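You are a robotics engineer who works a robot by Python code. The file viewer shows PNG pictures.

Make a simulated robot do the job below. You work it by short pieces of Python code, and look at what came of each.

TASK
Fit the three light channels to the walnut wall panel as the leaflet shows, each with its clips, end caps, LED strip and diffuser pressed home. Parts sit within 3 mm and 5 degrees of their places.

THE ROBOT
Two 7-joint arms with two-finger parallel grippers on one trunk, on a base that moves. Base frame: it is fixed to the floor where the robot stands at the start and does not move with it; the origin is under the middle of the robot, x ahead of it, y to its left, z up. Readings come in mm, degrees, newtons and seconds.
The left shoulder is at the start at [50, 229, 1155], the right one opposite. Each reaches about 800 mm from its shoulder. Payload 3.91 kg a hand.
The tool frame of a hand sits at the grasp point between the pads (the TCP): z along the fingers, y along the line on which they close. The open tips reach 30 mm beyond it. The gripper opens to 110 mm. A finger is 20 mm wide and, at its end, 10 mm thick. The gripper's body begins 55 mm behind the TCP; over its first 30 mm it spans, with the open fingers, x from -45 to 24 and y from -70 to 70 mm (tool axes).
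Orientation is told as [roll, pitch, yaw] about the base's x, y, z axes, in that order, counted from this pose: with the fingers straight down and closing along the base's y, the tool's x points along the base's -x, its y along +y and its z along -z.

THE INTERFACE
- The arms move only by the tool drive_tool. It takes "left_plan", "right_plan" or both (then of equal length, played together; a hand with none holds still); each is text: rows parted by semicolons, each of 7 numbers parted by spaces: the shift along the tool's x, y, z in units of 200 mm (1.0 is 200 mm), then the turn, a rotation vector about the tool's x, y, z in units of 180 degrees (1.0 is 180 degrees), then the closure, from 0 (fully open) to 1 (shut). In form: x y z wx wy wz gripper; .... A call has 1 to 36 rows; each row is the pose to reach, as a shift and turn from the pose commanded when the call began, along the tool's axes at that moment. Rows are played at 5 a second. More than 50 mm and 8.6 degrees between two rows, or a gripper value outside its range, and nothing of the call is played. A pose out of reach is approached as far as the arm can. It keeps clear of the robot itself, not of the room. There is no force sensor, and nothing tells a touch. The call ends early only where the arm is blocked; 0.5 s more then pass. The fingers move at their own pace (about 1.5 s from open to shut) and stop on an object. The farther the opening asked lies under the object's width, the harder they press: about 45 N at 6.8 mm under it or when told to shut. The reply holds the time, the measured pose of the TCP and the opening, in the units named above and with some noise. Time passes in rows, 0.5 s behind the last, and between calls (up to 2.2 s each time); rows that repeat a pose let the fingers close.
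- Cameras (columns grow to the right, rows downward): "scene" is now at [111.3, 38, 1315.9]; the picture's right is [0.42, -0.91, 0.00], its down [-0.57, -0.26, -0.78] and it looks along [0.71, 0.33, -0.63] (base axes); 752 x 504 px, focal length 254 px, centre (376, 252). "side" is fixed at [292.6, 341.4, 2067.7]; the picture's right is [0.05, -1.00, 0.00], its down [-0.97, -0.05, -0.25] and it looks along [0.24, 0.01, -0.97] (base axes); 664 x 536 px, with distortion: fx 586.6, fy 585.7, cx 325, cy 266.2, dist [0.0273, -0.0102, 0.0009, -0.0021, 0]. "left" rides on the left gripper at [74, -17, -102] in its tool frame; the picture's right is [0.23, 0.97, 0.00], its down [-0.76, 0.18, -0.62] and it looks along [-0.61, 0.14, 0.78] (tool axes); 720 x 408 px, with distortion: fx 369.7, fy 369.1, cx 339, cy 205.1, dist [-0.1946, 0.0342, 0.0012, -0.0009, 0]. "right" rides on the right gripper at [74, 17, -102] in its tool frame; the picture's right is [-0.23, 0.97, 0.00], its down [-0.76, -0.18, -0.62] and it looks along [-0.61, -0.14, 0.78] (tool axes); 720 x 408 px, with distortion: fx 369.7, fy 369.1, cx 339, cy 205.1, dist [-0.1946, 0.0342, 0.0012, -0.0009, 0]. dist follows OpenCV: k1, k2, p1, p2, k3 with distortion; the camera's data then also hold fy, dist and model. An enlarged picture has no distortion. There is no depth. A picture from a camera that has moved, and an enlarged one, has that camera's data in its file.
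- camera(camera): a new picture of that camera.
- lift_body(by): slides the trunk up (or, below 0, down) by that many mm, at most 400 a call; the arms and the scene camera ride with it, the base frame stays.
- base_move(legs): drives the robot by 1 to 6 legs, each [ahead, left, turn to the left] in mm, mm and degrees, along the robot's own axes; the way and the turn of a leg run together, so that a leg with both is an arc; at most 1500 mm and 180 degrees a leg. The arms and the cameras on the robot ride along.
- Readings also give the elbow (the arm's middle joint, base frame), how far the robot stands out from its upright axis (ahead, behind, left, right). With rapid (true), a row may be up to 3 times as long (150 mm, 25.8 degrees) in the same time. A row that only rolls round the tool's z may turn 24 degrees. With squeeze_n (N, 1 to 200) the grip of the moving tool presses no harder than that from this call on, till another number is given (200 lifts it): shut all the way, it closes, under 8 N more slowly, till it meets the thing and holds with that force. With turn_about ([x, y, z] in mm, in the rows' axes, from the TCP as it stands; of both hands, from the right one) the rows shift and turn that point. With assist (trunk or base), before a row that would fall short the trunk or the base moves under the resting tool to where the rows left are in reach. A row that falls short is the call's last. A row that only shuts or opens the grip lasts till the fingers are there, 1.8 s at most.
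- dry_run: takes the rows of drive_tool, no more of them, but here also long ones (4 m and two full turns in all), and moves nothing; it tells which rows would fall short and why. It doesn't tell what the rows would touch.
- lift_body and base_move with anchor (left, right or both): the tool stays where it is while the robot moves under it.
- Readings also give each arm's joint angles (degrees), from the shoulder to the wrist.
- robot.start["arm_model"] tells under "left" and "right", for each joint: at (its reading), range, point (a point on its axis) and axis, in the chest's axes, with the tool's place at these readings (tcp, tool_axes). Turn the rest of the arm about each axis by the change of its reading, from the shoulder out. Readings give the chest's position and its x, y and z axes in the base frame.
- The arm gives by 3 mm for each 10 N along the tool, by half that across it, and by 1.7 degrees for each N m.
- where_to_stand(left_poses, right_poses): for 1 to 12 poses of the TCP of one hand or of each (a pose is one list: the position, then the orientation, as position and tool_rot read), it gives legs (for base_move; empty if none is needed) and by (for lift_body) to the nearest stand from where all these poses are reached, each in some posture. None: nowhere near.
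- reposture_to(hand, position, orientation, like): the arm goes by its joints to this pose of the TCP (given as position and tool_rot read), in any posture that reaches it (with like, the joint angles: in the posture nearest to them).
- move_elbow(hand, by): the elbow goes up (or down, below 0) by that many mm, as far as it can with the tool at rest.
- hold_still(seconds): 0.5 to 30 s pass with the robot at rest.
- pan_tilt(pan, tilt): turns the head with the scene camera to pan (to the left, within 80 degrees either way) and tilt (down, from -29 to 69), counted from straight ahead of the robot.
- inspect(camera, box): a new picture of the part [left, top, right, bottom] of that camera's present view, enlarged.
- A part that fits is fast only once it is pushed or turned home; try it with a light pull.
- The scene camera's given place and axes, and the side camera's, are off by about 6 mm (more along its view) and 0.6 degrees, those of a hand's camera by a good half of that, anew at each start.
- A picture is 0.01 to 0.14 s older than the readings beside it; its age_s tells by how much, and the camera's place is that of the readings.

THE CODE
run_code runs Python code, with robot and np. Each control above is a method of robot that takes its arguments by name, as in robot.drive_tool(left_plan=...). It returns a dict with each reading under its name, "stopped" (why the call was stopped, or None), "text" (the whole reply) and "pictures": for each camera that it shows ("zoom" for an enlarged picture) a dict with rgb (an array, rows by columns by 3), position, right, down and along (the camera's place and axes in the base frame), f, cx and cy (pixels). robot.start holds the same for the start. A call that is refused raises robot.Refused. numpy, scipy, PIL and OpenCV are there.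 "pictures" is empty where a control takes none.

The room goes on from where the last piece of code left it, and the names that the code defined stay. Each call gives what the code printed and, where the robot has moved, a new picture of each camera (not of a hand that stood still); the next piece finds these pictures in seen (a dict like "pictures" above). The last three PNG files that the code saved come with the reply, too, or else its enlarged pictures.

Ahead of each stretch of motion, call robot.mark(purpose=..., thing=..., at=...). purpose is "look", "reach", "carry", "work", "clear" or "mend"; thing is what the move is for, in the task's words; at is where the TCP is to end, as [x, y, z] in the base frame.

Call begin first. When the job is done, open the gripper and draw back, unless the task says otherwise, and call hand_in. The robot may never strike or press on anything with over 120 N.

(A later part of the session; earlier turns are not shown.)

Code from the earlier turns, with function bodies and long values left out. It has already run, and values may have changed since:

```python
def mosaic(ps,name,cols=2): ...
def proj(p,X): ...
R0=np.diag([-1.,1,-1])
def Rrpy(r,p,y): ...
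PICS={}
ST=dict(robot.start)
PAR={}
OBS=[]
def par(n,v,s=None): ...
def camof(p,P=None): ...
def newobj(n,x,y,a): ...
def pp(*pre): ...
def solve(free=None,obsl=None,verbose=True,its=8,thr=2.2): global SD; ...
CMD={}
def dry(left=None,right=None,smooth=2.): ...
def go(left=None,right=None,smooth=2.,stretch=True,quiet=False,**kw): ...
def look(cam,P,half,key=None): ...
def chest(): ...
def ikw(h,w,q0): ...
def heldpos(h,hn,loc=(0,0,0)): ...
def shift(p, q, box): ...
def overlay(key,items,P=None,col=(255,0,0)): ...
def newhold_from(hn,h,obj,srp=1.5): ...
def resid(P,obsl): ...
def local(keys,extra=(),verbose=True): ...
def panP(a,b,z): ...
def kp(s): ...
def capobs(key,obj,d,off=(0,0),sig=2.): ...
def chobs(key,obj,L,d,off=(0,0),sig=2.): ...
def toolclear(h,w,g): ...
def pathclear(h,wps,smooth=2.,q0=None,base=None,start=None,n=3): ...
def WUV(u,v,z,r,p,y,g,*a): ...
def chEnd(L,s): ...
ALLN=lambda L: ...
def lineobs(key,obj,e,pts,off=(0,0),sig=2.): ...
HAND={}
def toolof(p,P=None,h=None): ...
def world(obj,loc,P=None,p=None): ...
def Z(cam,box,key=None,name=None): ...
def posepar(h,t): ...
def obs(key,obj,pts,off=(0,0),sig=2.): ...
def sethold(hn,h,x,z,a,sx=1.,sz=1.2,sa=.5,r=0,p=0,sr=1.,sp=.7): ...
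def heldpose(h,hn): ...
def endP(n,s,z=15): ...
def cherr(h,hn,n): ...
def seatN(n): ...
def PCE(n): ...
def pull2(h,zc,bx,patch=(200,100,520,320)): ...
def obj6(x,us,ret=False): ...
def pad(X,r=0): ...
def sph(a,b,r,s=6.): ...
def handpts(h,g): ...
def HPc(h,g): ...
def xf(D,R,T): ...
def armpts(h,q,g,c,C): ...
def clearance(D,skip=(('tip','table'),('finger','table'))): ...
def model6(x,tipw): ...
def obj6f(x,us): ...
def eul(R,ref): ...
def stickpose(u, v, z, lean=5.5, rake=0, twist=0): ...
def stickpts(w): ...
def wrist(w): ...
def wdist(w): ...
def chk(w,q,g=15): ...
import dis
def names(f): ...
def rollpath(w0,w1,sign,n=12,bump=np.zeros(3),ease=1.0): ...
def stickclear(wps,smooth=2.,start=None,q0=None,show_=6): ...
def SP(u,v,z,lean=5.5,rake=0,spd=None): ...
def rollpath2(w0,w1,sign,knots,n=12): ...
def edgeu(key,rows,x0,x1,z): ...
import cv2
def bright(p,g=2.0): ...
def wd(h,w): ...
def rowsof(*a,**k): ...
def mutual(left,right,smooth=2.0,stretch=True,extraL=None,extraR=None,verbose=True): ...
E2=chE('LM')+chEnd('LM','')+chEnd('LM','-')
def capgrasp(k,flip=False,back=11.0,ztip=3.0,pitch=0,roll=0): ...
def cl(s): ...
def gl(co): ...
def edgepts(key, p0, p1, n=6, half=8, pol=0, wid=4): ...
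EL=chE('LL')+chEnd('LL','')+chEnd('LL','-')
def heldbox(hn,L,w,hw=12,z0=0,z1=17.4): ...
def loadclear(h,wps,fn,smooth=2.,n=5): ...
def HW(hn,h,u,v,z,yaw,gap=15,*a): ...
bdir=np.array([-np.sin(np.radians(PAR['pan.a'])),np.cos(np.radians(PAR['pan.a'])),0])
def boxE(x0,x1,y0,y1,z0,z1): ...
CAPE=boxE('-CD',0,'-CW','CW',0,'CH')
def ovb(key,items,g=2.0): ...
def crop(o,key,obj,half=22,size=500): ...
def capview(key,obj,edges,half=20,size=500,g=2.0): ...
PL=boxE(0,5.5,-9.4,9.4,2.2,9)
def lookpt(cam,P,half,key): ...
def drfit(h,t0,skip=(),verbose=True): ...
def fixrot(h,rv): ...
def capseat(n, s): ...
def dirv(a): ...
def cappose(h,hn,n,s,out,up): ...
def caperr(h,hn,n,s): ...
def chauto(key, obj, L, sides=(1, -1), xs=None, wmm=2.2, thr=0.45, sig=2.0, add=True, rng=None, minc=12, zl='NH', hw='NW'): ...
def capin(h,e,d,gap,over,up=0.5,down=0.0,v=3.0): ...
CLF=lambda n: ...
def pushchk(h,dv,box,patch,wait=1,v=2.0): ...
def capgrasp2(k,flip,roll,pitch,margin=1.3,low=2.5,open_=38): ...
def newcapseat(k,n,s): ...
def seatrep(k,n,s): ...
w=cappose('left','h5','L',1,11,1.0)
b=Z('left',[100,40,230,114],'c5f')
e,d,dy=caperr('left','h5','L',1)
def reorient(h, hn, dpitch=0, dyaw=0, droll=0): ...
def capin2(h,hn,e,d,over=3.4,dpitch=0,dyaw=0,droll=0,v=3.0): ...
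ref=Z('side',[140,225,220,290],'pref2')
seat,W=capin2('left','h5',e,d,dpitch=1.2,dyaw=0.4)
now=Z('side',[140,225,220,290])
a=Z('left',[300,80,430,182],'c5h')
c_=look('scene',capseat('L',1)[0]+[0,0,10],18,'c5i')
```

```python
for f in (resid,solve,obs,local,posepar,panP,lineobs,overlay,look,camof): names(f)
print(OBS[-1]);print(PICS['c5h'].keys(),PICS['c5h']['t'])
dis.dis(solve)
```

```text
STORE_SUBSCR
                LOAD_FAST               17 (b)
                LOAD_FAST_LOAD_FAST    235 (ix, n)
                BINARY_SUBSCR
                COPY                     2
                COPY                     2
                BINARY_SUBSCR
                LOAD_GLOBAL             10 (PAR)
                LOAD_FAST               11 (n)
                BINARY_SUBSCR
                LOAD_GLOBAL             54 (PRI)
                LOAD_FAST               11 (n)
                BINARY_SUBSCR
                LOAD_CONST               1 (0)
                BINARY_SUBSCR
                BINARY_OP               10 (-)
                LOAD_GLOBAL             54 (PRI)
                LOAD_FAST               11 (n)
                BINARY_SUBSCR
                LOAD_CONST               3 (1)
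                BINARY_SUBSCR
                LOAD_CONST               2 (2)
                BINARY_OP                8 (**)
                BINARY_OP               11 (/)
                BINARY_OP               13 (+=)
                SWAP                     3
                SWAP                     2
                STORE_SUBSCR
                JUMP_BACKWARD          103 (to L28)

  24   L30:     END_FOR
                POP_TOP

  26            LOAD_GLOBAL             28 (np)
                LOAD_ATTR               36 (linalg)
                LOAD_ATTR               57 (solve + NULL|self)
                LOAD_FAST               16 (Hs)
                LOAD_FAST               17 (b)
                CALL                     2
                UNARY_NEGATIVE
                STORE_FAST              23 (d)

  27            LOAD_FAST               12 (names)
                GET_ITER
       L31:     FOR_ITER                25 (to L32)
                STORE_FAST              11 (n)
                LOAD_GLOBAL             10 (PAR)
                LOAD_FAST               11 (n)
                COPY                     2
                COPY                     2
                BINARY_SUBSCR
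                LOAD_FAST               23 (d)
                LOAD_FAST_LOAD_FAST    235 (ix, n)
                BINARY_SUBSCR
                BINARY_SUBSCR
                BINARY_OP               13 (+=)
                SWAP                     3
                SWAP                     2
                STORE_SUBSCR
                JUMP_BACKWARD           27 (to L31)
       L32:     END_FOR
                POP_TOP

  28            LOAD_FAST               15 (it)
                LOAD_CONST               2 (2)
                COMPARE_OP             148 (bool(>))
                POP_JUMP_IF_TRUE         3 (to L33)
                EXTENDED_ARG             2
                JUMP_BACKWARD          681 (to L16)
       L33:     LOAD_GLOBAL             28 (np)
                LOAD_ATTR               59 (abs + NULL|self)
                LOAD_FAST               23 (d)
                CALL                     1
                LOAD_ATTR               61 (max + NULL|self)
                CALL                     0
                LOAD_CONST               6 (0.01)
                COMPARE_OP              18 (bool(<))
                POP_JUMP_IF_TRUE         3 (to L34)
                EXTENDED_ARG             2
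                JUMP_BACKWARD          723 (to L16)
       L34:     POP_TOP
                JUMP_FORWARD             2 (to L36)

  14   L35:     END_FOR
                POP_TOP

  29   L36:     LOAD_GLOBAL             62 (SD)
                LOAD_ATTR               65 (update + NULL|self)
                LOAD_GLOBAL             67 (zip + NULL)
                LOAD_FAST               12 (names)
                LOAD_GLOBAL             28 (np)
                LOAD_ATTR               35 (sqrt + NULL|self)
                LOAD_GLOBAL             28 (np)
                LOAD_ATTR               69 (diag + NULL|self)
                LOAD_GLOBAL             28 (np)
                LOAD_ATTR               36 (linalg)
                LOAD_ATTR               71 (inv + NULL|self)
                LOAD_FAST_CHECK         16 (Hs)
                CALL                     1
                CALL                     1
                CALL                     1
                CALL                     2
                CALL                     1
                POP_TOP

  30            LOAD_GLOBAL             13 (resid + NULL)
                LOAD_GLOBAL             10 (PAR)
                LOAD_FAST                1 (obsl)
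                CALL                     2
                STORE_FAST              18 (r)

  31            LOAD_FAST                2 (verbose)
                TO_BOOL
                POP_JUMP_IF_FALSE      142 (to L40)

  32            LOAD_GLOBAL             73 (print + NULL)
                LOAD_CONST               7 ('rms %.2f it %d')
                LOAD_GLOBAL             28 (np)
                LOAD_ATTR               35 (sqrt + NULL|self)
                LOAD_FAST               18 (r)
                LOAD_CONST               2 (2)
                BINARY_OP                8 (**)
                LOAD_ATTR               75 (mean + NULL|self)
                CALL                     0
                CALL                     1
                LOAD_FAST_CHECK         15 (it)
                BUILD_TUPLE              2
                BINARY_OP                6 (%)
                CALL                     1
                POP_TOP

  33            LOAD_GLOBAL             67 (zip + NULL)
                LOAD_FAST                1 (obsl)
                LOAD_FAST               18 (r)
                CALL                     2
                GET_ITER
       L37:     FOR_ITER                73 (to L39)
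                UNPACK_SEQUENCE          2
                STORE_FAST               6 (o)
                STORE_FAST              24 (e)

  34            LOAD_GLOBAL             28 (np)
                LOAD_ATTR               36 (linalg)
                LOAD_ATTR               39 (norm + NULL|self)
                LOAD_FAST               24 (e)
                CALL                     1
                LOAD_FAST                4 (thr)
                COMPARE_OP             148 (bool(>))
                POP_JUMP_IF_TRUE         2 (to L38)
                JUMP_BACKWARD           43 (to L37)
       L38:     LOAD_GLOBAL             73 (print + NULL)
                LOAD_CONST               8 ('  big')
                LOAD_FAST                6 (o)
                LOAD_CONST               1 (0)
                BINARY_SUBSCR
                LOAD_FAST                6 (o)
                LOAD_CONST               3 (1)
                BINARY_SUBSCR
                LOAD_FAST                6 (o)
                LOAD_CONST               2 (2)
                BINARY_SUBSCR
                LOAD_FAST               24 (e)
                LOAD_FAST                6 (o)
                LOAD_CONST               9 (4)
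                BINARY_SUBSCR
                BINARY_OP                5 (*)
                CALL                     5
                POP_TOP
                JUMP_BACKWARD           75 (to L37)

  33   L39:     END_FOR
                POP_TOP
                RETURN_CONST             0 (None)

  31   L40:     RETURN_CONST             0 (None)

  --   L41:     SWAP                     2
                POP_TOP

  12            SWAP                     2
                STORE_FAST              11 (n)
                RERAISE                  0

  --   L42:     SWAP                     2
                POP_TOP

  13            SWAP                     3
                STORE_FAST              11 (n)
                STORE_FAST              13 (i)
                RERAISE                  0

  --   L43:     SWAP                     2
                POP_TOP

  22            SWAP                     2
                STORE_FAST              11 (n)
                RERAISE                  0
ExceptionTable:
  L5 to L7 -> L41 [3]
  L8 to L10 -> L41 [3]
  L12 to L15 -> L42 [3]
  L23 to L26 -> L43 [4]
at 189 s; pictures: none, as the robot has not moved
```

```python
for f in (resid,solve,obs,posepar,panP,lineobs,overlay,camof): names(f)
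print(OBS[-1]);print(OBS[-20]);print(list(PICS['c5h'].keys()),PICS['c5h']['t'],len(OBS),len(PAR))
```

```text
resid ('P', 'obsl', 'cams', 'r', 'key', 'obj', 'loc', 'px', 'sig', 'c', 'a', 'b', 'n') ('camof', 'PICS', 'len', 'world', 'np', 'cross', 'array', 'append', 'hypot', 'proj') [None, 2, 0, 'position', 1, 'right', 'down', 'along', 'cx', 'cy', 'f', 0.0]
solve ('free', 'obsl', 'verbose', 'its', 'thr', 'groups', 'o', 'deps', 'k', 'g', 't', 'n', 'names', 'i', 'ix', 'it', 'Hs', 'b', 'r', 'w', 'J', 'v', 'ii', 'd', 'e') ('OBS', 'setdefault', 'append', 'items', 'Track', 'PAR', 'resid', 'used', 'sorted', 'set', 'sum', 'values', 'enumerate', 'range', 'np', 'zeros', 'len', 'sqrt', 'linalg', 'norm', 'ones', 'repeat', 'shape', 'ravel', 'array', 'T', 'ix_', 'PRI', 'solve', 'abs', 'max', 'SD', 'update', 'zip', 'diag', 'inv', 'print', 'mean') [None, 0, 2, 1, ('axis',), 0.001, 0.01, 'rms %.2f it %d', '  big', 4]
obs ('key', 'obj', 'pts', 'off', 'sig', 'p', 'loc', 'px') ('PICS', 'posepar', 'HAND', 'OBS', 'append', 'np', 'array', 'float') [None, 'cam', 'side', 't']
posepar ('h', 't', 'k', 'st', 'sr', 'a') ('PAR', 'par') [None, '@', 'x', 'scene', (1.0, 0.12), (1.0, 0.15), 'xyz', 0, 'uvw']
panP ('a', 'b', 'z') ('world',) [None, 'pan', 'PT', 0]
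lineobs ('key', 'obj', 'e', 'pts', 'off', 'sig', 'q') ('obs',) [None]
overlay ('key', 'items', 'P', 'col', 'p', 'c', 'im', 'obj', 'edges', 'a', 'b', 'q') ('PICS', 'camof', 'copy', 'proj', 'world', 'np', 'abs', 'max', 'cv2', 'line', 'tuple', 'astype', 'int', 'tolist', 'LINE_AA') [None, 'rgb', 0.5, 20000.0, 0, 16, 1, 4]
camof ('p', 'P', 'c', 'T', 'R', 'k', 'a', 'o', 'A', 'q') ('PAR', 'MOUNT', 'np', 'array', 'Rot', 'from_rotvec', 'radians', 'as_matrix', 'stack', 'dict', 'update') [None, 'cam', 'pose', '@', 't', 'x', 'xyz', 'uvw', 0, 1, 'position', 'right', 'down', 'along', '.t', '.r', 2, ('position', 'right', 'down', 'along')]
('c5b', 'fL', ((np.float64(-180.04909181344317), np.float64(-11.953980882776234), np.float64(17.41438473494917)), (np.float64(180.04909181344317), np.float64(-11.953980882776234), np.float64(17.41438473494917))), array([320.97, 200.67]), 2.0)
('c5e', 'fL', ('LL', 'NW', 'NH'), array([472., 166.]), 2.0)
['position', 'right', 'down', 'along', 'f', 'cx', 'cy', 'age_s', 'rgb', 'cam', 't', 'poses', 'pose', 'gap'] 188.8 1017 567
at 189 s; pictures: none, as the robot has not moved
```

```python
_world0=world;EP=[];PC0=np.array([PAR['pan.x'],PAR['pan.y'],0.])
def ingroup(obj): return obj=='pan' or (obj[0] in 'fe' and len(obj)<=3)
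def epoch(t=None):
    k=None
    for t0,n in EP:
        if t is None or t>=t0: k=n
    return k
def world(obj,loc,P=None,p=None):
    X=_world0(obj,loc,P,p)
    if ingroup(obj):
        k=epoch(None if p is None else p.get('t'))
        if k:
            Q=PAR if P is None else P;a=np.radians(Q[k+'.a']);c,s=np.cos(a),np.sin(a);v=X-PC0
            X=PC0+np.array([c*v[0]-s*v[1]+Q[k+'.x'],s*v[0]+c*v[1]+Q[k+'.y'],v[2]])
    return X
def newepoch(t=None,s=3.0,sa=0.6):
    prev=epoch();k='mv%d'%(len(EP)+1);EP.append(((ST['time_s'] if t is None else t)-0.01,k))
    for a,sd in(('x',s),('y',s),('a',sa)): par(k+'.'+a,PAR[prev+'.'+a] if prev else 0.,sd)
    return k
def mva(): return PAR[epoch()+'.a'] if EP else 0.
def pana(): return PAR['pan.a']+mva()
def capseat(n,s): return world('f'+n,(s*PAR['L'+n],0,PAR['NB'])),PAR['f'+n+'.a']+mva()+(0 if s<0 else 180)
def newcapseat(k,n,s):
    P_=_world0('f'+n,(s*PAR['L'+n],0,PAR['NB']));par(k+'.x',P_[0],3);par(k+'.y',P_[1],3);par(k+'.a',PAR['f'+n+'.a']+(0 if s<0 else 180),2);par(k+'.z',P_[2]-PAR['zt'],3)
def seatrep(k,n,s):
    P_,ya=capseat(n,s);e=world(k,(0,0,0))-P_;print(k,'gap %.2f lat %.2f up %.2f yaw %.2f'%(-e@dirv(ya),e@dirv(ya+90),e[2],PAR[k+'.a']+mva()-ya))
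print([o for o in {o[1] for o in OBS} if ingroup(o)])
# reference templates of the panel in the fixed side camera, tied to known 3-D points
REFS={'Ll':('sideLl',None),}
newepoch()
ps=[look('side',world('fL',(-162,0,10)),42,'m1a'),look('side',world('fM',(122,0,10)),42,'m1b')]
b=Z('left',[100,60,230,134],'c5j')
mosaic([ovb('m1a',[('fL',EL)],1.3),ovb('m1b',[('fM',E2)],1.3),bright(b,1.2),ovb('c5h',[('h5',CAPE),('fL',chEnd('LL',''))],2)],'a.png',2)
```

```text
['fL', 'fS', 'pan', 'fM', 'e1']
at 189 s; pictures: a.png
```

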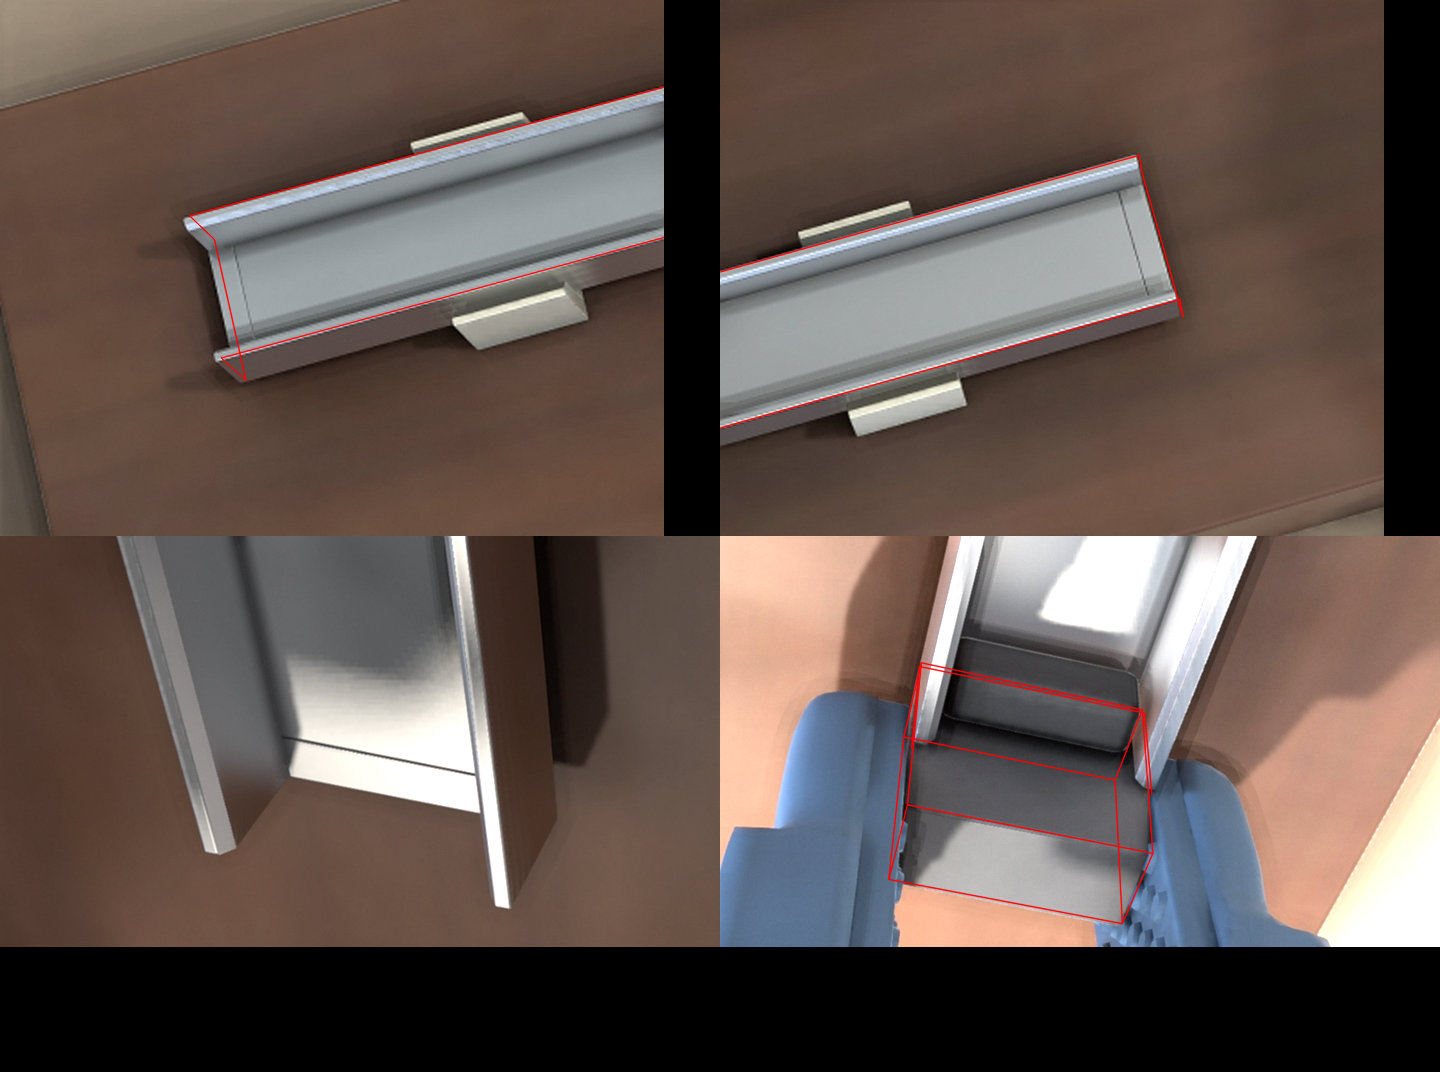

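```python
def Kof(p): return np.array([[p['f'],0,p['cx']],[0,p['f'],p['cy']],[0,0,1.]])@np.array([p['right'],p['down'],p['along']])
TREF={'S1':'sideES-1','S2':'sideES1','M2':'sideEM1','L1':'pl9'}
_tn=[0]
def track(names_=None,add=True,thr=0.93):
    out={}
    for n in names_ or TREF:
        rk=TREF[n];loc=(n+'a-A',n+'b','PT+H');_tn[0]+=1;k='trk%d'%_tn[0]
        look('side',world('pan',loc),42,k);p=PICS[k];q=PICS[rk]
        Hm=Kof(p)@np.linalg.inv(Kof(q));im=cv2.warpPerspective(q['rgb'],Hm,p['rgb'].shape[1::-1],flags=cv2.INTER_CUBIC)
        c0=proj(camof(p),world('pan',loc,None,q))[0];x,y=c0.round().astype(int)
        s=shift({'rgb':im},p,(x-75,y-22,x+75,y+50));out[n]=s
        if add and s[2]>thr: obs(k,'pan',[(loc,tuple(c0+s[:2]))],sig=0.8)
    print({n:np.round(s,2).tolist() for n,s in out.items()});return out
track()
chobs('c5j','fS','LS',{'+-t':(205,852),'++t':(510,908),'++b':(557,820)},(0,536),2.5)
chobs('c5h','fL','LL',{'+-t':(193,204),'++t':(436,253)});capobs('c5h','h5',{'b-t':(399,389)})
solve(verbose=False);pp('mv');e2,d,dy=caperr('left','h5','L',1);adv=(toolof(PICS['c5h'])[0]-toolof(PICS['c5e'])[0])@d;print('advance',adv,'cmd',(CMD['left'][:3]-w[:3])@d)
```

```text
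{'S1': [-4.84, 0.87, 1.0], 'S2': [-4.65, -0.62, 0.99], 'M2': [-3.92, -0.18, 1.0], 'L1': [-5.3, 2.01, 1.0]}
mv1.x=-0.15(0.09); mv1.y=0.74(0.08); mv1.a=0.09(0.04)
gap 1.06 lateral 0.04 up -0.92 yaw -0.55 nose-up 0.88 roll -0.26
advance 10.116622050621581 cmd 12.831871357664749
at 189 s; pictures: 838_zoom.png, 840_zoom.png, 842_zoom.png
```

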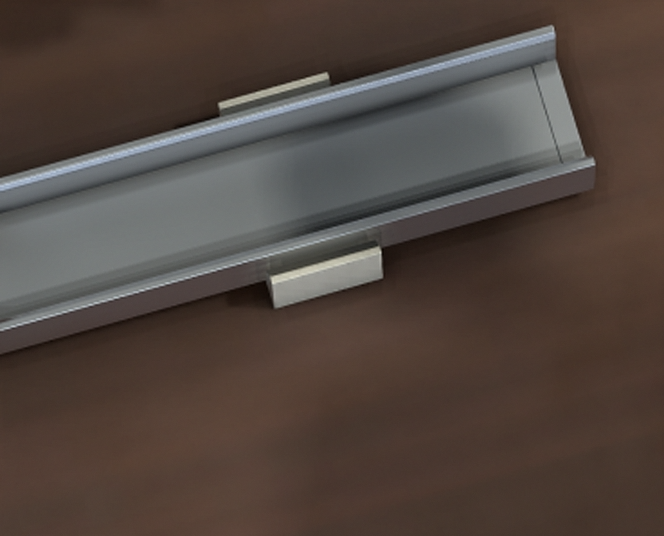

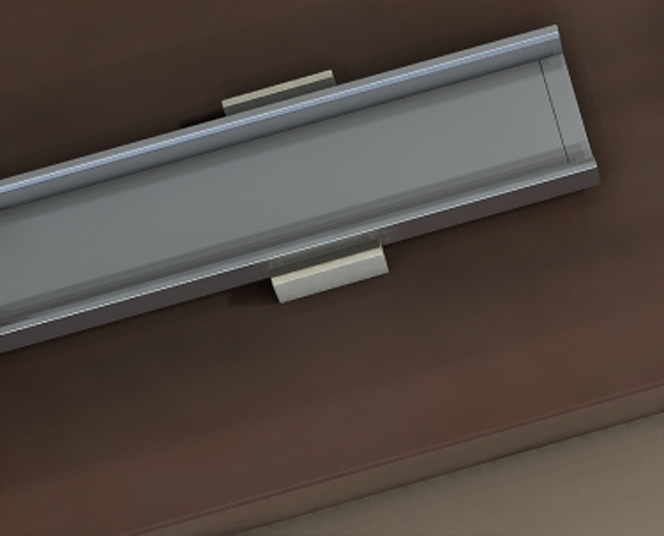

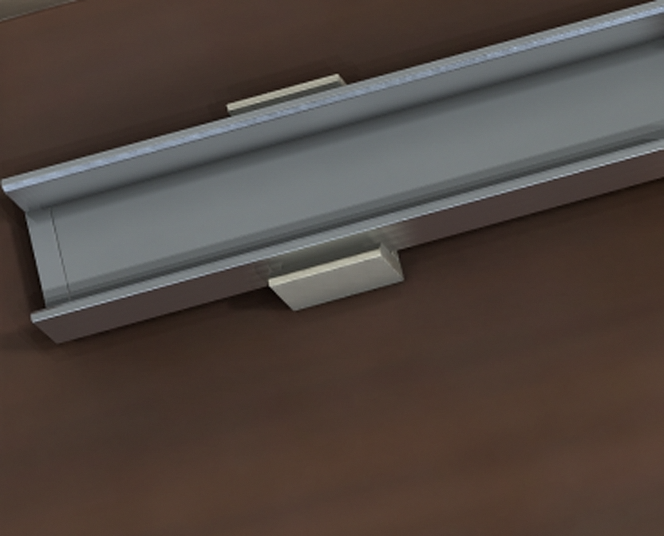

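```python
def pulltest(h,dv,box,patch,v=3):
    a=Z(h,box);c=CMD[h].copy();c[:3]+=dv;p0=np.array(ST[h+'_position'])
    r=go(**{h:[(*c,v),('wait',1)]},smooth=0.5)
    b=Z(h,box);print('hand-cam shift px',shift(a,b,patch),'reading moved',np.array(ST[h+'_position'])-p0);return a,b
robot.mark(purpose='work',thing='end cap 2 (light pull to check it)',at=[float(x) for x in CMD['left'][:3]-3.9*d])
a,b=pulltest('left',-3.9*d,[300,80,430,182],(405,170,480,262))
print('cap in hand',shift(a,b,(230,90,415,230)))
mosaic([bright(a),bright(b)],'a.png',2)
```

```text
t189.5 left cmd [719.29 375.48 916.81   0.68  -9.01 -70.34] gap 22.9 | meas-cmd [-0.69  1.22 -1.21] [ 0.02 -0.19 -0.46] cam-cmd [ 0.55  1.25 -2.93] [-0.06 -0.09 -0.22] q [98, 28, -113, 89, 94, -63, 20]
hand-cam shift px [-0.25 -1.8   0.99] reading moved [ 0.2 -0.2 -0.1]
cap in hand [-0.99  0.01  1.  ]
at 190 s; pictures: scene, side, a.png
```

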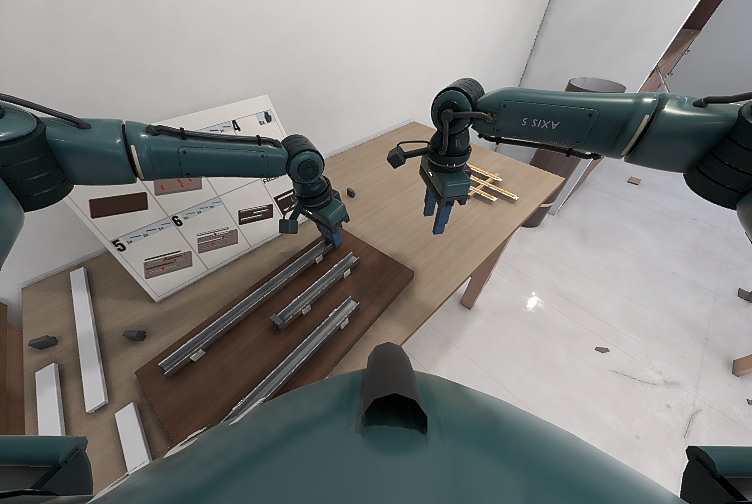

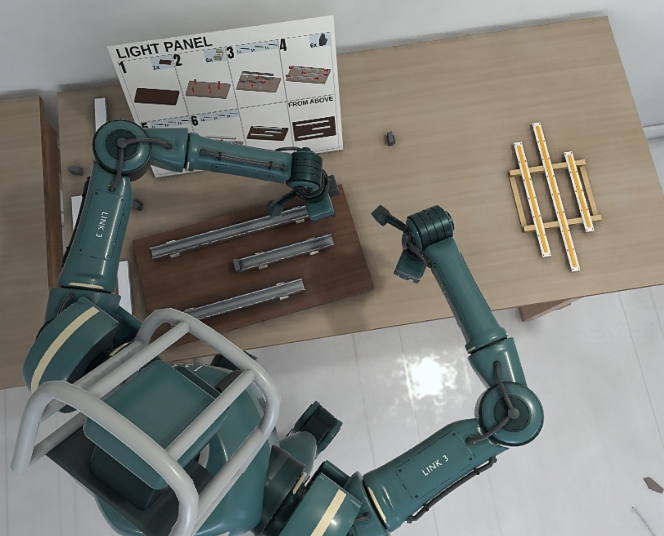

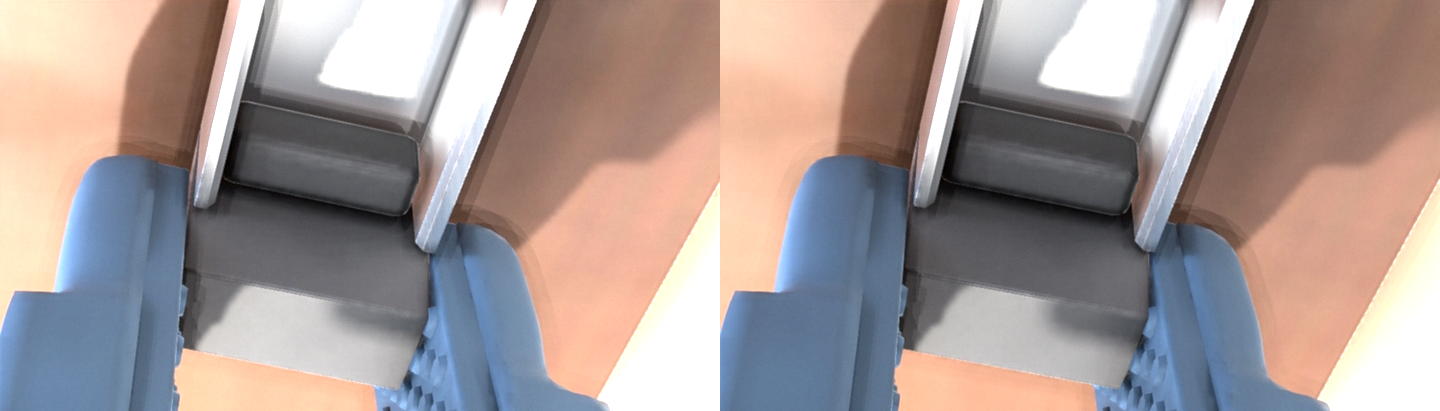

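```python
g8=capgrasp2('k8',True,-11,-9,margin=1.8);z8=Rrpy(*g8[3:6])[:,2];print(g8)
c0=CMD['left'].copy();c0[:3]+=1.2*d;zc=Rrpy(*c0[3:6])[:,2]
W=[(*c0[:6],40),('wait',2),(*(c0[:3]-5*d+[0,0,50]),*c0[3:6],40,20),WUV(280,480,985,0,-9,-50,38),WUV(390,690,985,-5,-9,-15,38),WUV(570,660,965,-10,-9,8,38),(*(g8[:3]-36*z8),*g8[3:6],38,20)]
pathclear('left',W,n=5);pathclear('left',W+[(*g8,38,10)],n=5);dry(left=W+[(*g8,38,10)])
```

```text
[993.9  809.59 887.89 -11.    -9.    12.01]
rows 27 ikerr 0.0 q [ 70.  61. -62.  40.  83. -77.  18.] [((5.0, 26), ('cam', 'board')), ((10.5, 26), ('wrist', 'board')), ((22.3, 26), ('body', 'wall')), ((26.7, 26), ('fore', 'board')), ((32.1, 23), ('body', 'board'))]
rows 30 ikerr 0.0 q [ 67.  56. -59.  32.  82. -74.  14.] [((2.5, 26), ('cam', 'board')), ((11.2, 25), ('wrist', 'board')), ((16.8, 29), ('body', 'wall')), ((24.4, 29), ('fore', 'board')), ((30.9, 22), ('body', 'board'))]
30 rows: every row is in reach
at 190 s; pictures: scene, side
```

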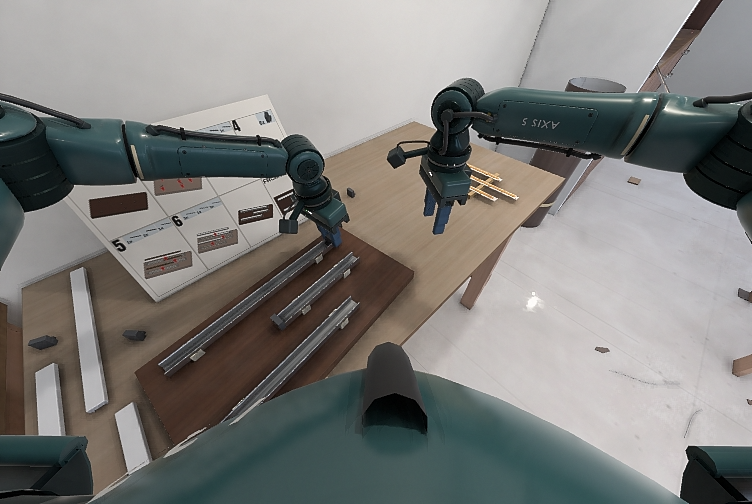

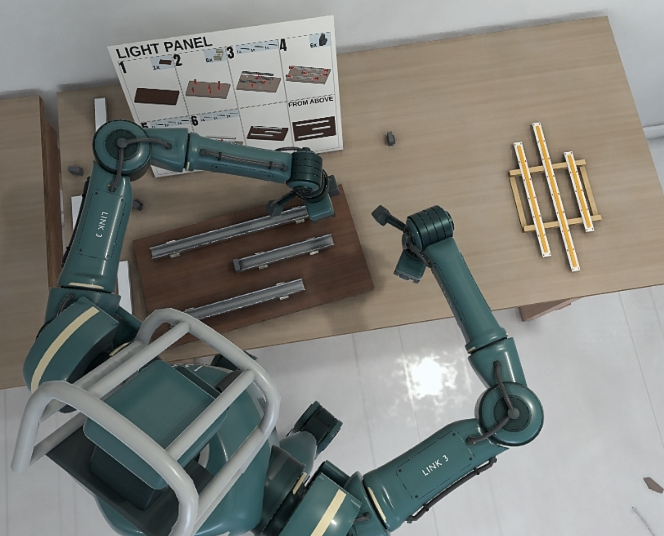

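```python
def g8pose(r_,p_,dyaw,margin=1.8):
    a0=PAR['k8.a'];ctr=world('k8',(-4.8,0,0));x0,y0=PAR['k8.x'],PAR['k8.y']
    PAR['k8.a']=a0+dyaw;PAR['k8.x'],PAR['k8.y']=(ctr+4.8*dirv(a0+dyaw))[:2]
    try: return capgrasp2('k8',True,r_,p_,margin=margin,open_=36)
    finally: PAR['k8.a'],PAR['k8.x'],PAR['k8.y']=a0,x0,y0
c,C=chest()
for r_,p_,dyw in [(-11,-8,0),(-13,-8,0),(-15,-8,0),(-13,-8,-4),(-13,-8,-7),(-14,-8.5,-5),(-11,-8,-7)]:
    g=g8pose(r_,p_,dyw);zz=Rrpy(*g[3:6])[:,2];res=[]
    for up in (0,12,24):
        w_=g.copy();w_[:3]-=up*zz;q=ikw('left',w_,np.array([85,58,-100,32,110,-66,14.]))[0];res.append([(v,k[0]+'-'+k[1]) for v,k in clearance(armpts('left',q,37,c,C))[:2]])
    print(r_,p_,dyw,'wd %.0f'%wd('left',g),res)
```

```text
-11 -8 0 wd 600 [[(14.7, 'cam-board'), (15.2, 'body-wall')], [(7.6, 'cam-board'), (16.8, 'body-wall')], [(2.8, 'cam-board'), (16.7, 'wrist-board')]]
-13 -8 0 wd 600 [[(14.5, 'cam-board'), (15.1, 'body-wall')], [(9.3, 'cam-board'), (16.8, 'body-wall')], [(8.9, 'cam-board'), (18.4, 'body-wall')]]
-15 -8 0 wd 600 [[(15.1, 'body-wall'), (16.2, 'cam-board')], [(13.6, 'cam-board'), (16.7, 'body-wall')], [(15.1, 'cam-board'), (18.3, 'body-wall')]]
-13 -8 -4 wd 604 [[(12.6, 'body-wall'), (18.0, 'cam-board')], [(14.0, 'body-wall'), (15.8, 'cam-board')], [(15.5, 'body-wall'), (17.0, 'cam-board')]]
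-13 -8 -7 wd 606 [[(10.8, 'body-wall'), (22.4, 'cam-board')], [(12.1, 'body-wall'), (21.5, 'cam-board')], [(13.4, 'body-wall'), (23.0, 'cam-board')]]
-14 -8.5 -5 wd 603 [[(12.6, 'body-wall'), (21.0, 'cam-board')], [(14.1, 'body-wall'), (20.3, 'cam-board')], [(15.5, 'body-wall'), (22.0, 'cam-board')]]
-11 -8 -7 wd 605 [[(11.3, 'body-wall'), (18.7, 'cam-board')], [(12.6, 'body-wall'), (16.2, 'cam-board')], [(14.0, 'body-wall'), (16.9, 'cam-board')]]
at 190 s; pictures: none, as the robot has not moved
```

```python
g8=g8pose(-13.5,-9,-4.5);z8=Rrpy(*g8[3:6])[:,2];print(g8,wd('left',g8))
W=[(*c0[:6],40),('wait',2),(*(c0[:3]-5*d+[0,0,50]),*c0[3:6],40,20),WUV(280,480,985,0,-9,-50,38),WUV(390,690,985,-6,-9,-15,38),WUV(570,670,955,-13,-9,5,38),(*(g8[:3]-28*z8+10*dirv(102)),*g8[3:6],38,25),(*(g8[:3]-25*z8),*g8[3:6],38,10)]
pathclear('left',W,n=5);pathclear('left',W+[(*g8,38,10)],n=5)
robot.mark(purpose='reach',thing='end cap 3 (the raked one)',at=[float(x) for x in g8[:3]])
r=go(left=W)
a=look('left',world('k8',(-4,0,10)),26,'k8h');b=look('scene',capseat('L',1)[0]+[0,0,8],22,'c5s');c_=look('side',capseat('L',1)[0]+[0,0,8],22,'c5t')
mosaic([bright(a,1.6),ovb('k8h',[('k8',CAPE)],1.6),bright(b,1.7),bright(c_,1.7)],'a.png',2)
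```

```text
[994.07 810.75 888.53 -13.5   -9.     7.51] 600.7226174459641
rows 27 ikerr 0.0 q [ 69.  59. -59.  34.  86. -77.   9.] [((17.1, 26), ('body', 'wall')), ((19.7, 26), ('cam', 'board')), ((25.4, 26), ('wrist', 'board')), ((31.3, 26), ('flange', 'wall')), ((47.4, 22), ('body', 'board'))]
rows 29 ikerr 0.0 q [ 67.  55. -57.  28.  84. -75.   6.] [((13.8, 28), ('body', 'wall')), ((17.8, 26), ('cam', 'board')), ((27.1, 25), ('wrist', 'board')), ((27.9, 28), ('flange', 'wall')), ((33.9, 28), ('fore', 'board'))]
t196.1 left cmd [989.53 816.04 912.54 -13.5   -9.     7.51] gap 38.8 | meas-cmd [-0.23  0.66  2.16] [ 0.1   0.1  -0.31] cam-cmd [1.84 2.   1.92] [ 0.04  0.21 -0.02] q [92, 60, -119, 33, 126, -66, 5]
at 196 s; pictures: scene, left, side, a.png
```

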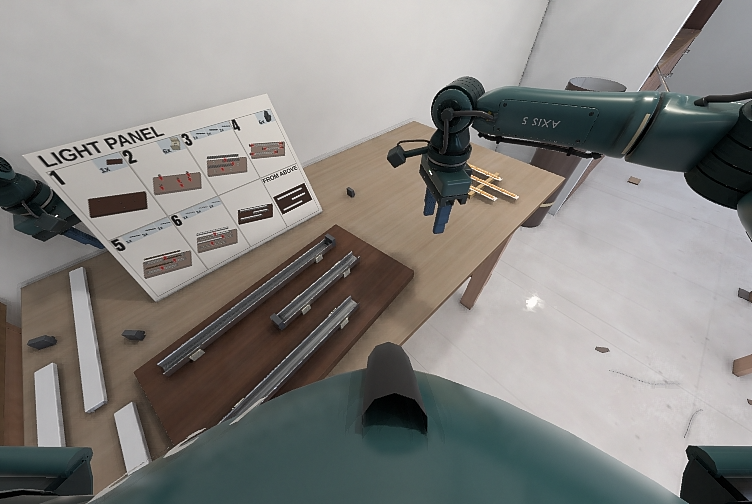

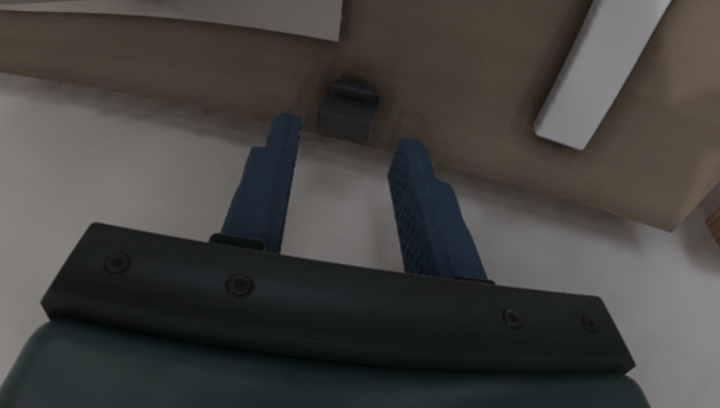

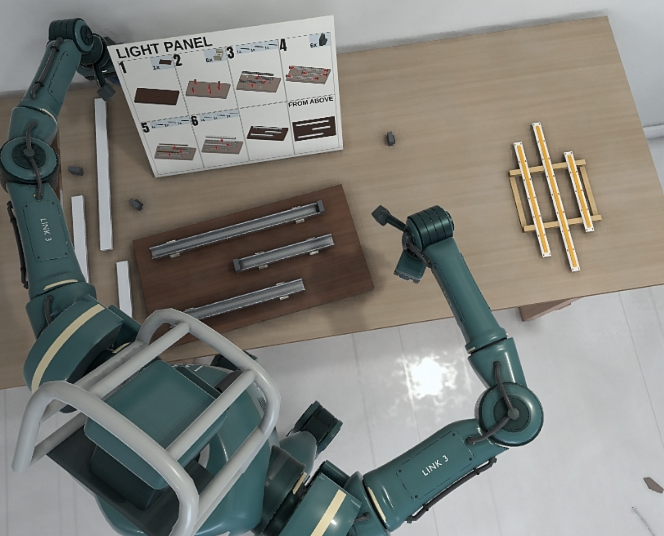

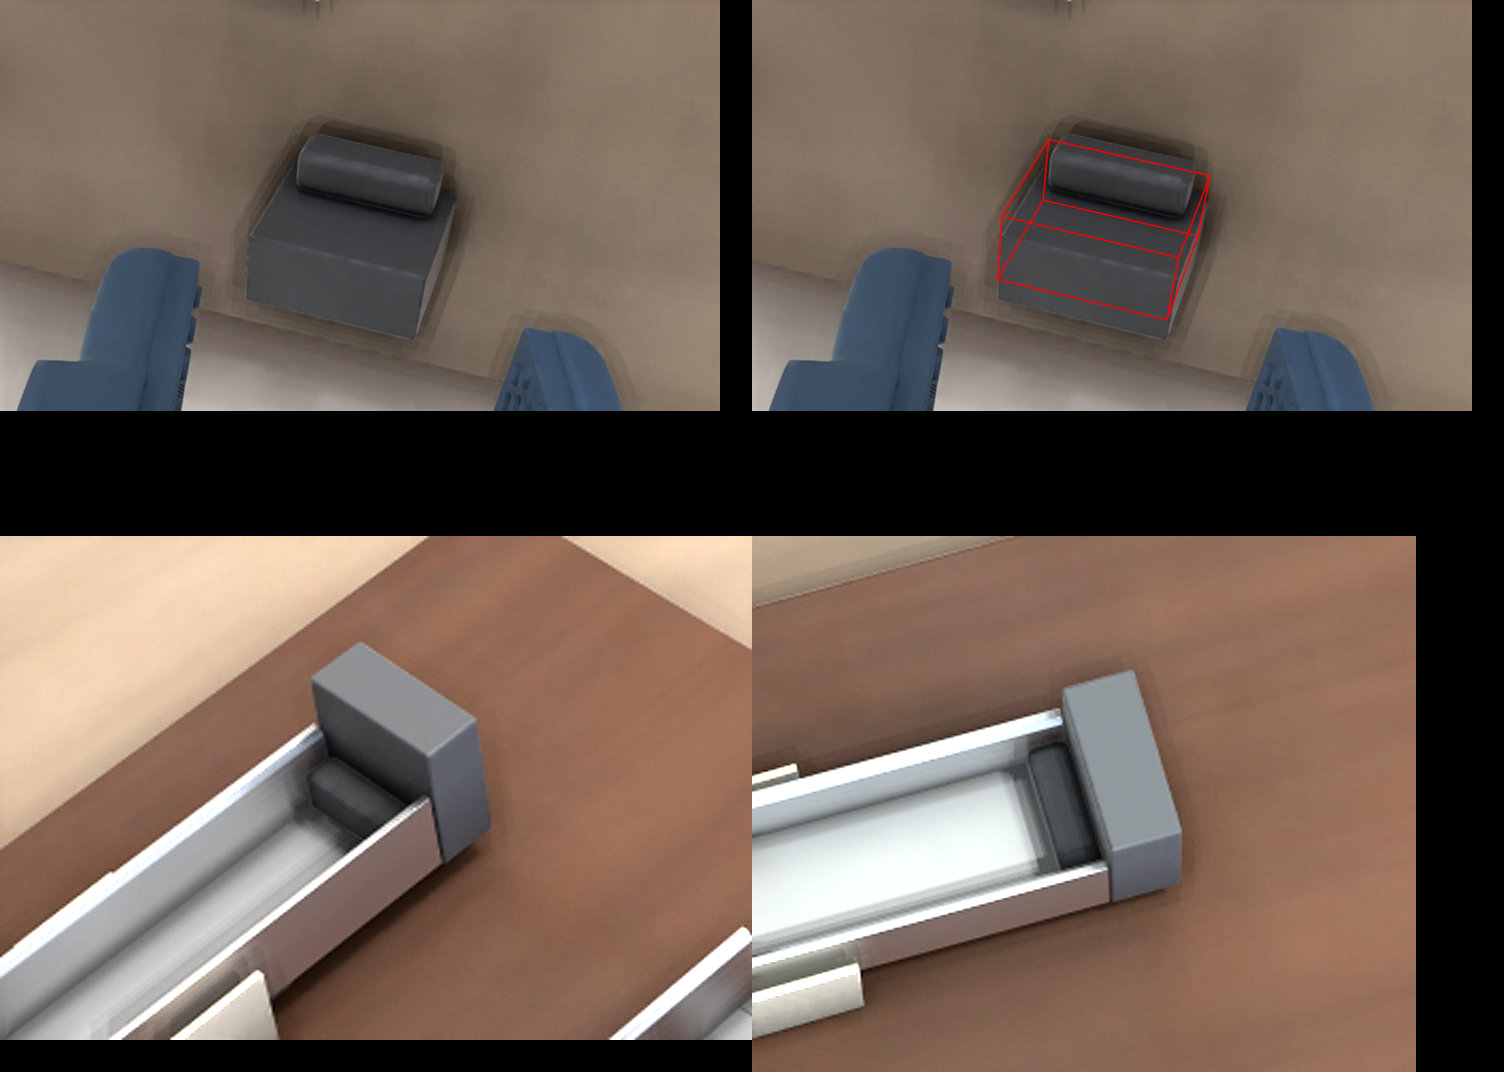

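```python
newobj('k9',PAR['k8.x']+2,PAR['k8.y'],PAR['k8.a'])
capobs('k8h','k9',{'f+t':(251,236),'b+t':(247,299),'f-t':(425,277),'b-t':(414,339),'f-b':(457,196)})
newcapseat('e2','L',1)
capobs('c5s','e2',{'f-t':(311,679),'b-t':(360,642),'b+t':(477,719),'f+t':(428,757),'f+b':(446,865),'b+b':(490,829)},(0,536),2.5);chobs('c5s','fL','LL',{'++t':(312,725),'+-t':(429,800),'+-b':(442,861)},(0,536),2.5)
capobs('c5t','e2',{'f-t':(1063,688),'b-t':(1133,670),'b+t':(1181,831),'f+t':(1111,850),'f+b':(1112,902),'b+b':(1181,884)},(752,536),2.5);chobs('c5t','fL','LL',{'++t':(1059,708),'+-t':(1108,870),'+-b':(1108,902)},(752,536),2.5)
track();solve(verbose=False);seatrep('e2','L',1);pp('k9');pp('mv')
dv=toolof(PICS['k8h'])[0]-CMD['left'][:3];print(dv)
```

```text
{'S1': [-5.17, 0.73, 1.0], 'S2': [-4.82, -0.69, 1.0], 'M2': [-4.08, -0.21, 1.0], 'L1': [-5.62, 2.03, 1.0]}
e2 gap 0.71 lat 0.25 up -0.46 yaw -0.51
k9.x=989.87(1.17); k9.y=803.79(1.02); k9.a=191.99(0.65)
mv1.x=-0.14(0.07); mv1.y=0.76(0.06); mv1.a=0.10(0.03)
[-0.24  0.66  2.15]
at 196 s; pictures: 862_zoom.png, 864_zoom.png, 866_zoom.png
```

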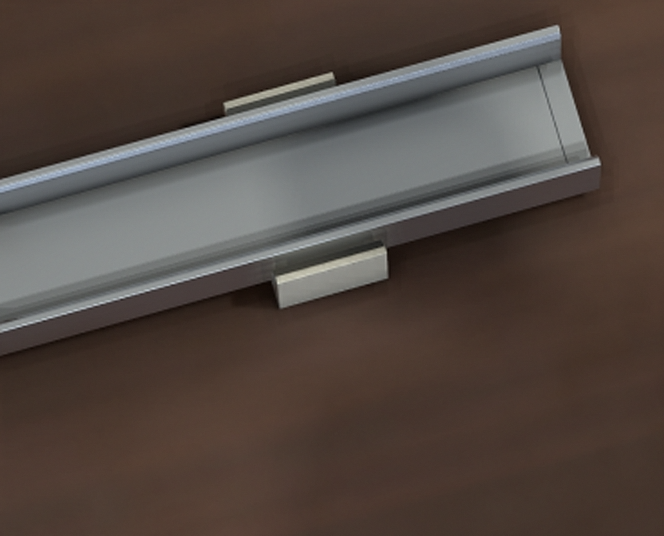

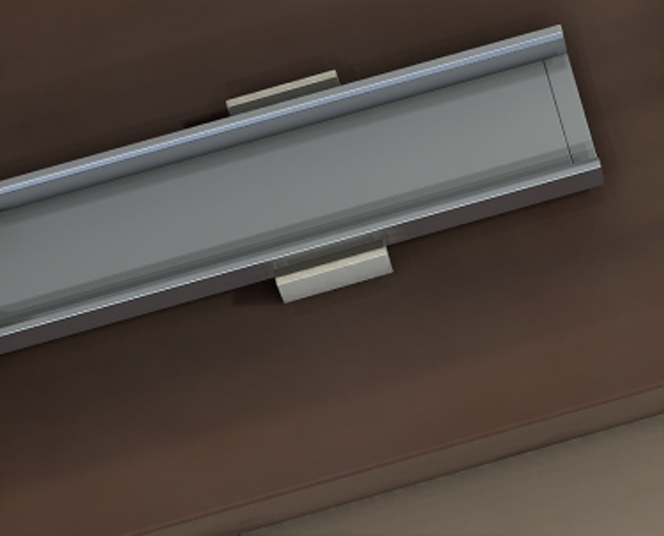

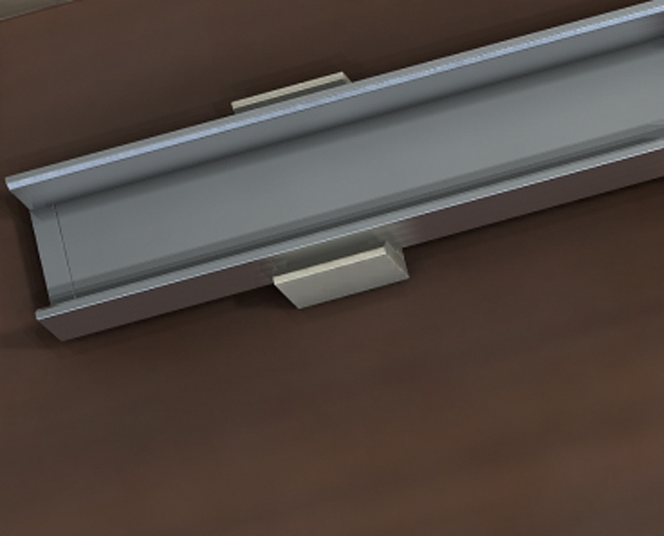

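```python
for a_ in 'xya': PAR['k8.'+a_]=PAR['k9.'+a_]
CMD['left'][:3]+=[-0.2,0.66,1.7]
g8=g8pose(-13.5,-9,-4.5,margin=2.0)
pathclear('left',[(*g8,36,10)],n=4)
r=go(left=[(*(g8[:3]-15*z8),*g8[3:6],37,10),(*g8,36,9),('wait',1),(*g8,29),(*g8,15),('wait',1)],smooth=0.7)
HAND['h8']='left';newhold_from('h8','left','k9');pp('h8')
par('h8.r',0,0.6);par('h8.p',9,1.5);par('h8.a',180,0.7);par('h8.y',0,0.3);par('h8.z',-37,1.5);par('h8.x',-13,1.5)
a=Z('left',[290,85,420,187],'c8a');mosaic([bright(a,2.2),ovb('c8a',[('h8',CAPE+PL)],2.2)],'a.png',2)
```

```text
rows 5 ikerr 0.0 q [ 71.  55. -68.  26.  92. -73.   5.] [((10.6, 4), ('body', 'wall')), ((18.9, 1), ('cam', 'board')), ((24.7, 4), ('flange', 'wall')), ((26.3, 0), ('wrist', 'board'))]
t198.2 left cmd [997.07 811.71 888.53 -13.5   -9.     7.49] gap 22.7 | meas-cmd [ 0.23  0.59 -1.03] [ 0.    0.2  -0.09] cam-cmd [-0.48 -0.18 -1.35] [-0.02  0.4   0.1 ] q [85, 54, -115, 24, 130, -66, 1]
h8.x=-14.16(0.00); h8.y=0.00(0.00); h8.z=-36.85(0.00); h8.a=-180.00(0.00); h8.r=13.34(0.00); h8.p=9.05(0.00)
at 198 s; pictures: scene, left, side, a.png
```

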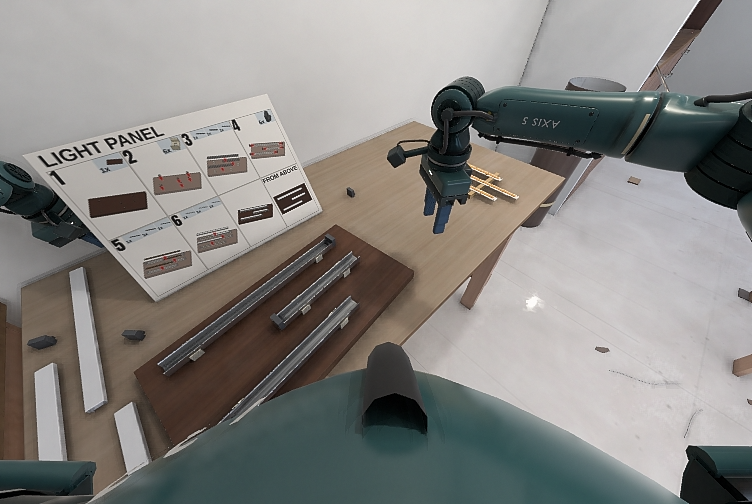

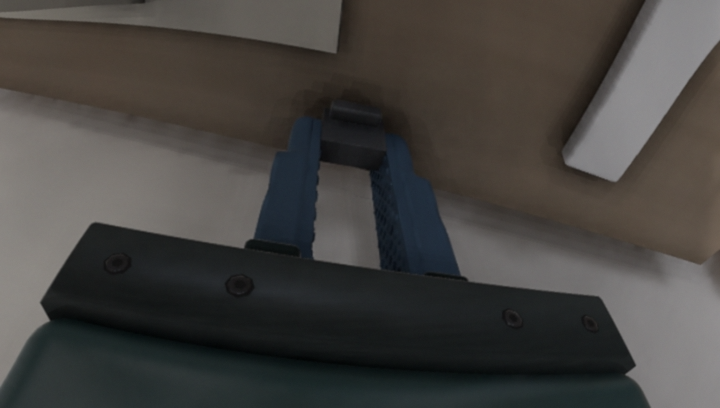

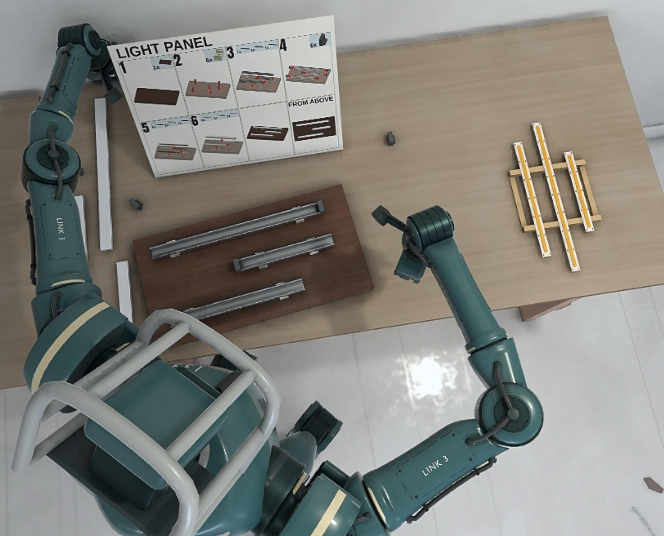

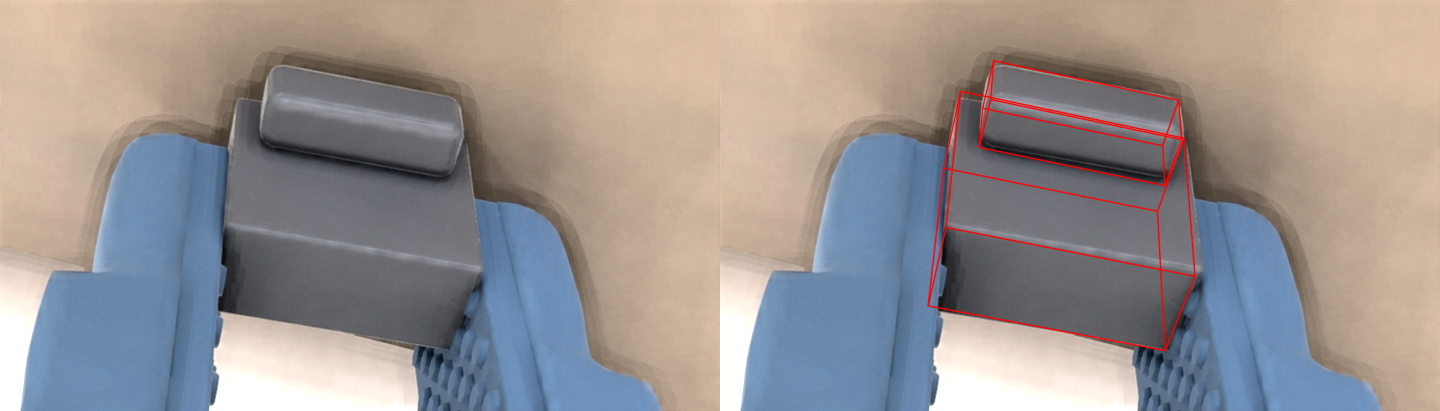

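```python
par('h8.p',9,4);par('h8.z',-36,1.5);par('h8.x',-13.5,2);par('h8.a',180,1.5);par('h8.r',0,1.2)
capobs('c8a','h8',{'f+b':(238,98),'f+t':(229,225),'f-t':(483,269),'b-t':(450,349)},sig=2.2)
lineobs('c8a','h8',(kp('b+t'),kp('b-t')),[(232,313),(330,329)]);lineobs('c8a','h8',(kp('f-b'),kp('f-t')),[(471,165),(476,205)])
solve(verbose=False);pp('h8')
print('cap corners z',[round(heldpos('left','h8',(x,y,0))[2]-PAR['zt'],2) for x in(0,-9.5) for y in(-11.8,11.8)])
mosaic([ovb('c8a',[('h8',CAPE+PL)],2.2),ovb('c5e',[('h5',CAPE+PL)],2.2)],'a.png',2)
w=cappose('left','h8','S',1,11,1.0);print(w)
c0=CMD['left']
W=[(*(c0[:3]-25*z8+4*dirv(102)),*c0[3:6],15,12),WUV(580,665,950,-13,-9,5,15,30),WUV(390,690,985,-6,-9,-15,15),WUV(260,480,985,0,-9,-50,15),(*(w[:3]+[0,0,48]+4*bdir),*w[3:6],15),(*w,15,12)]
pathclear('left',W,n=4);mutual(W,None);dry(left=W)
```

```text
h8.x=-13.28(0.41); h8.y=-0.06(0.18); h8.z=-35.48(0.70); h8.a=181.12(0.60); h8.r=-0.26(0.51); h8.p=5.96(0.84)
cap corners z [np.float64(-1.04), np.float64(4.53), np.float64(-0.58), np.float64(4.99)]
[656.22 329.71 916.26   0.26  -5.96 -71.91]
rows 28 ikerr 0.0 q [ 84.  21. -93.  87.  82. -80.  28.] [((11.0, 0), ('body', 'wall')), ((20.9, 0), ('cam', 'board')), ((25.1, 0), ('flange', 'wall')), ((31.5, 2), ('wrist', 'board'))]
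mutual [458 458 458 458 458 458 458 458 458 458 458 458 428 385 343 302 262 220
 178 134  91  51  26  21  27  22  21  21]
28 rows: every row is in reach
at 198 s; pictures: scene, side, a.png
```

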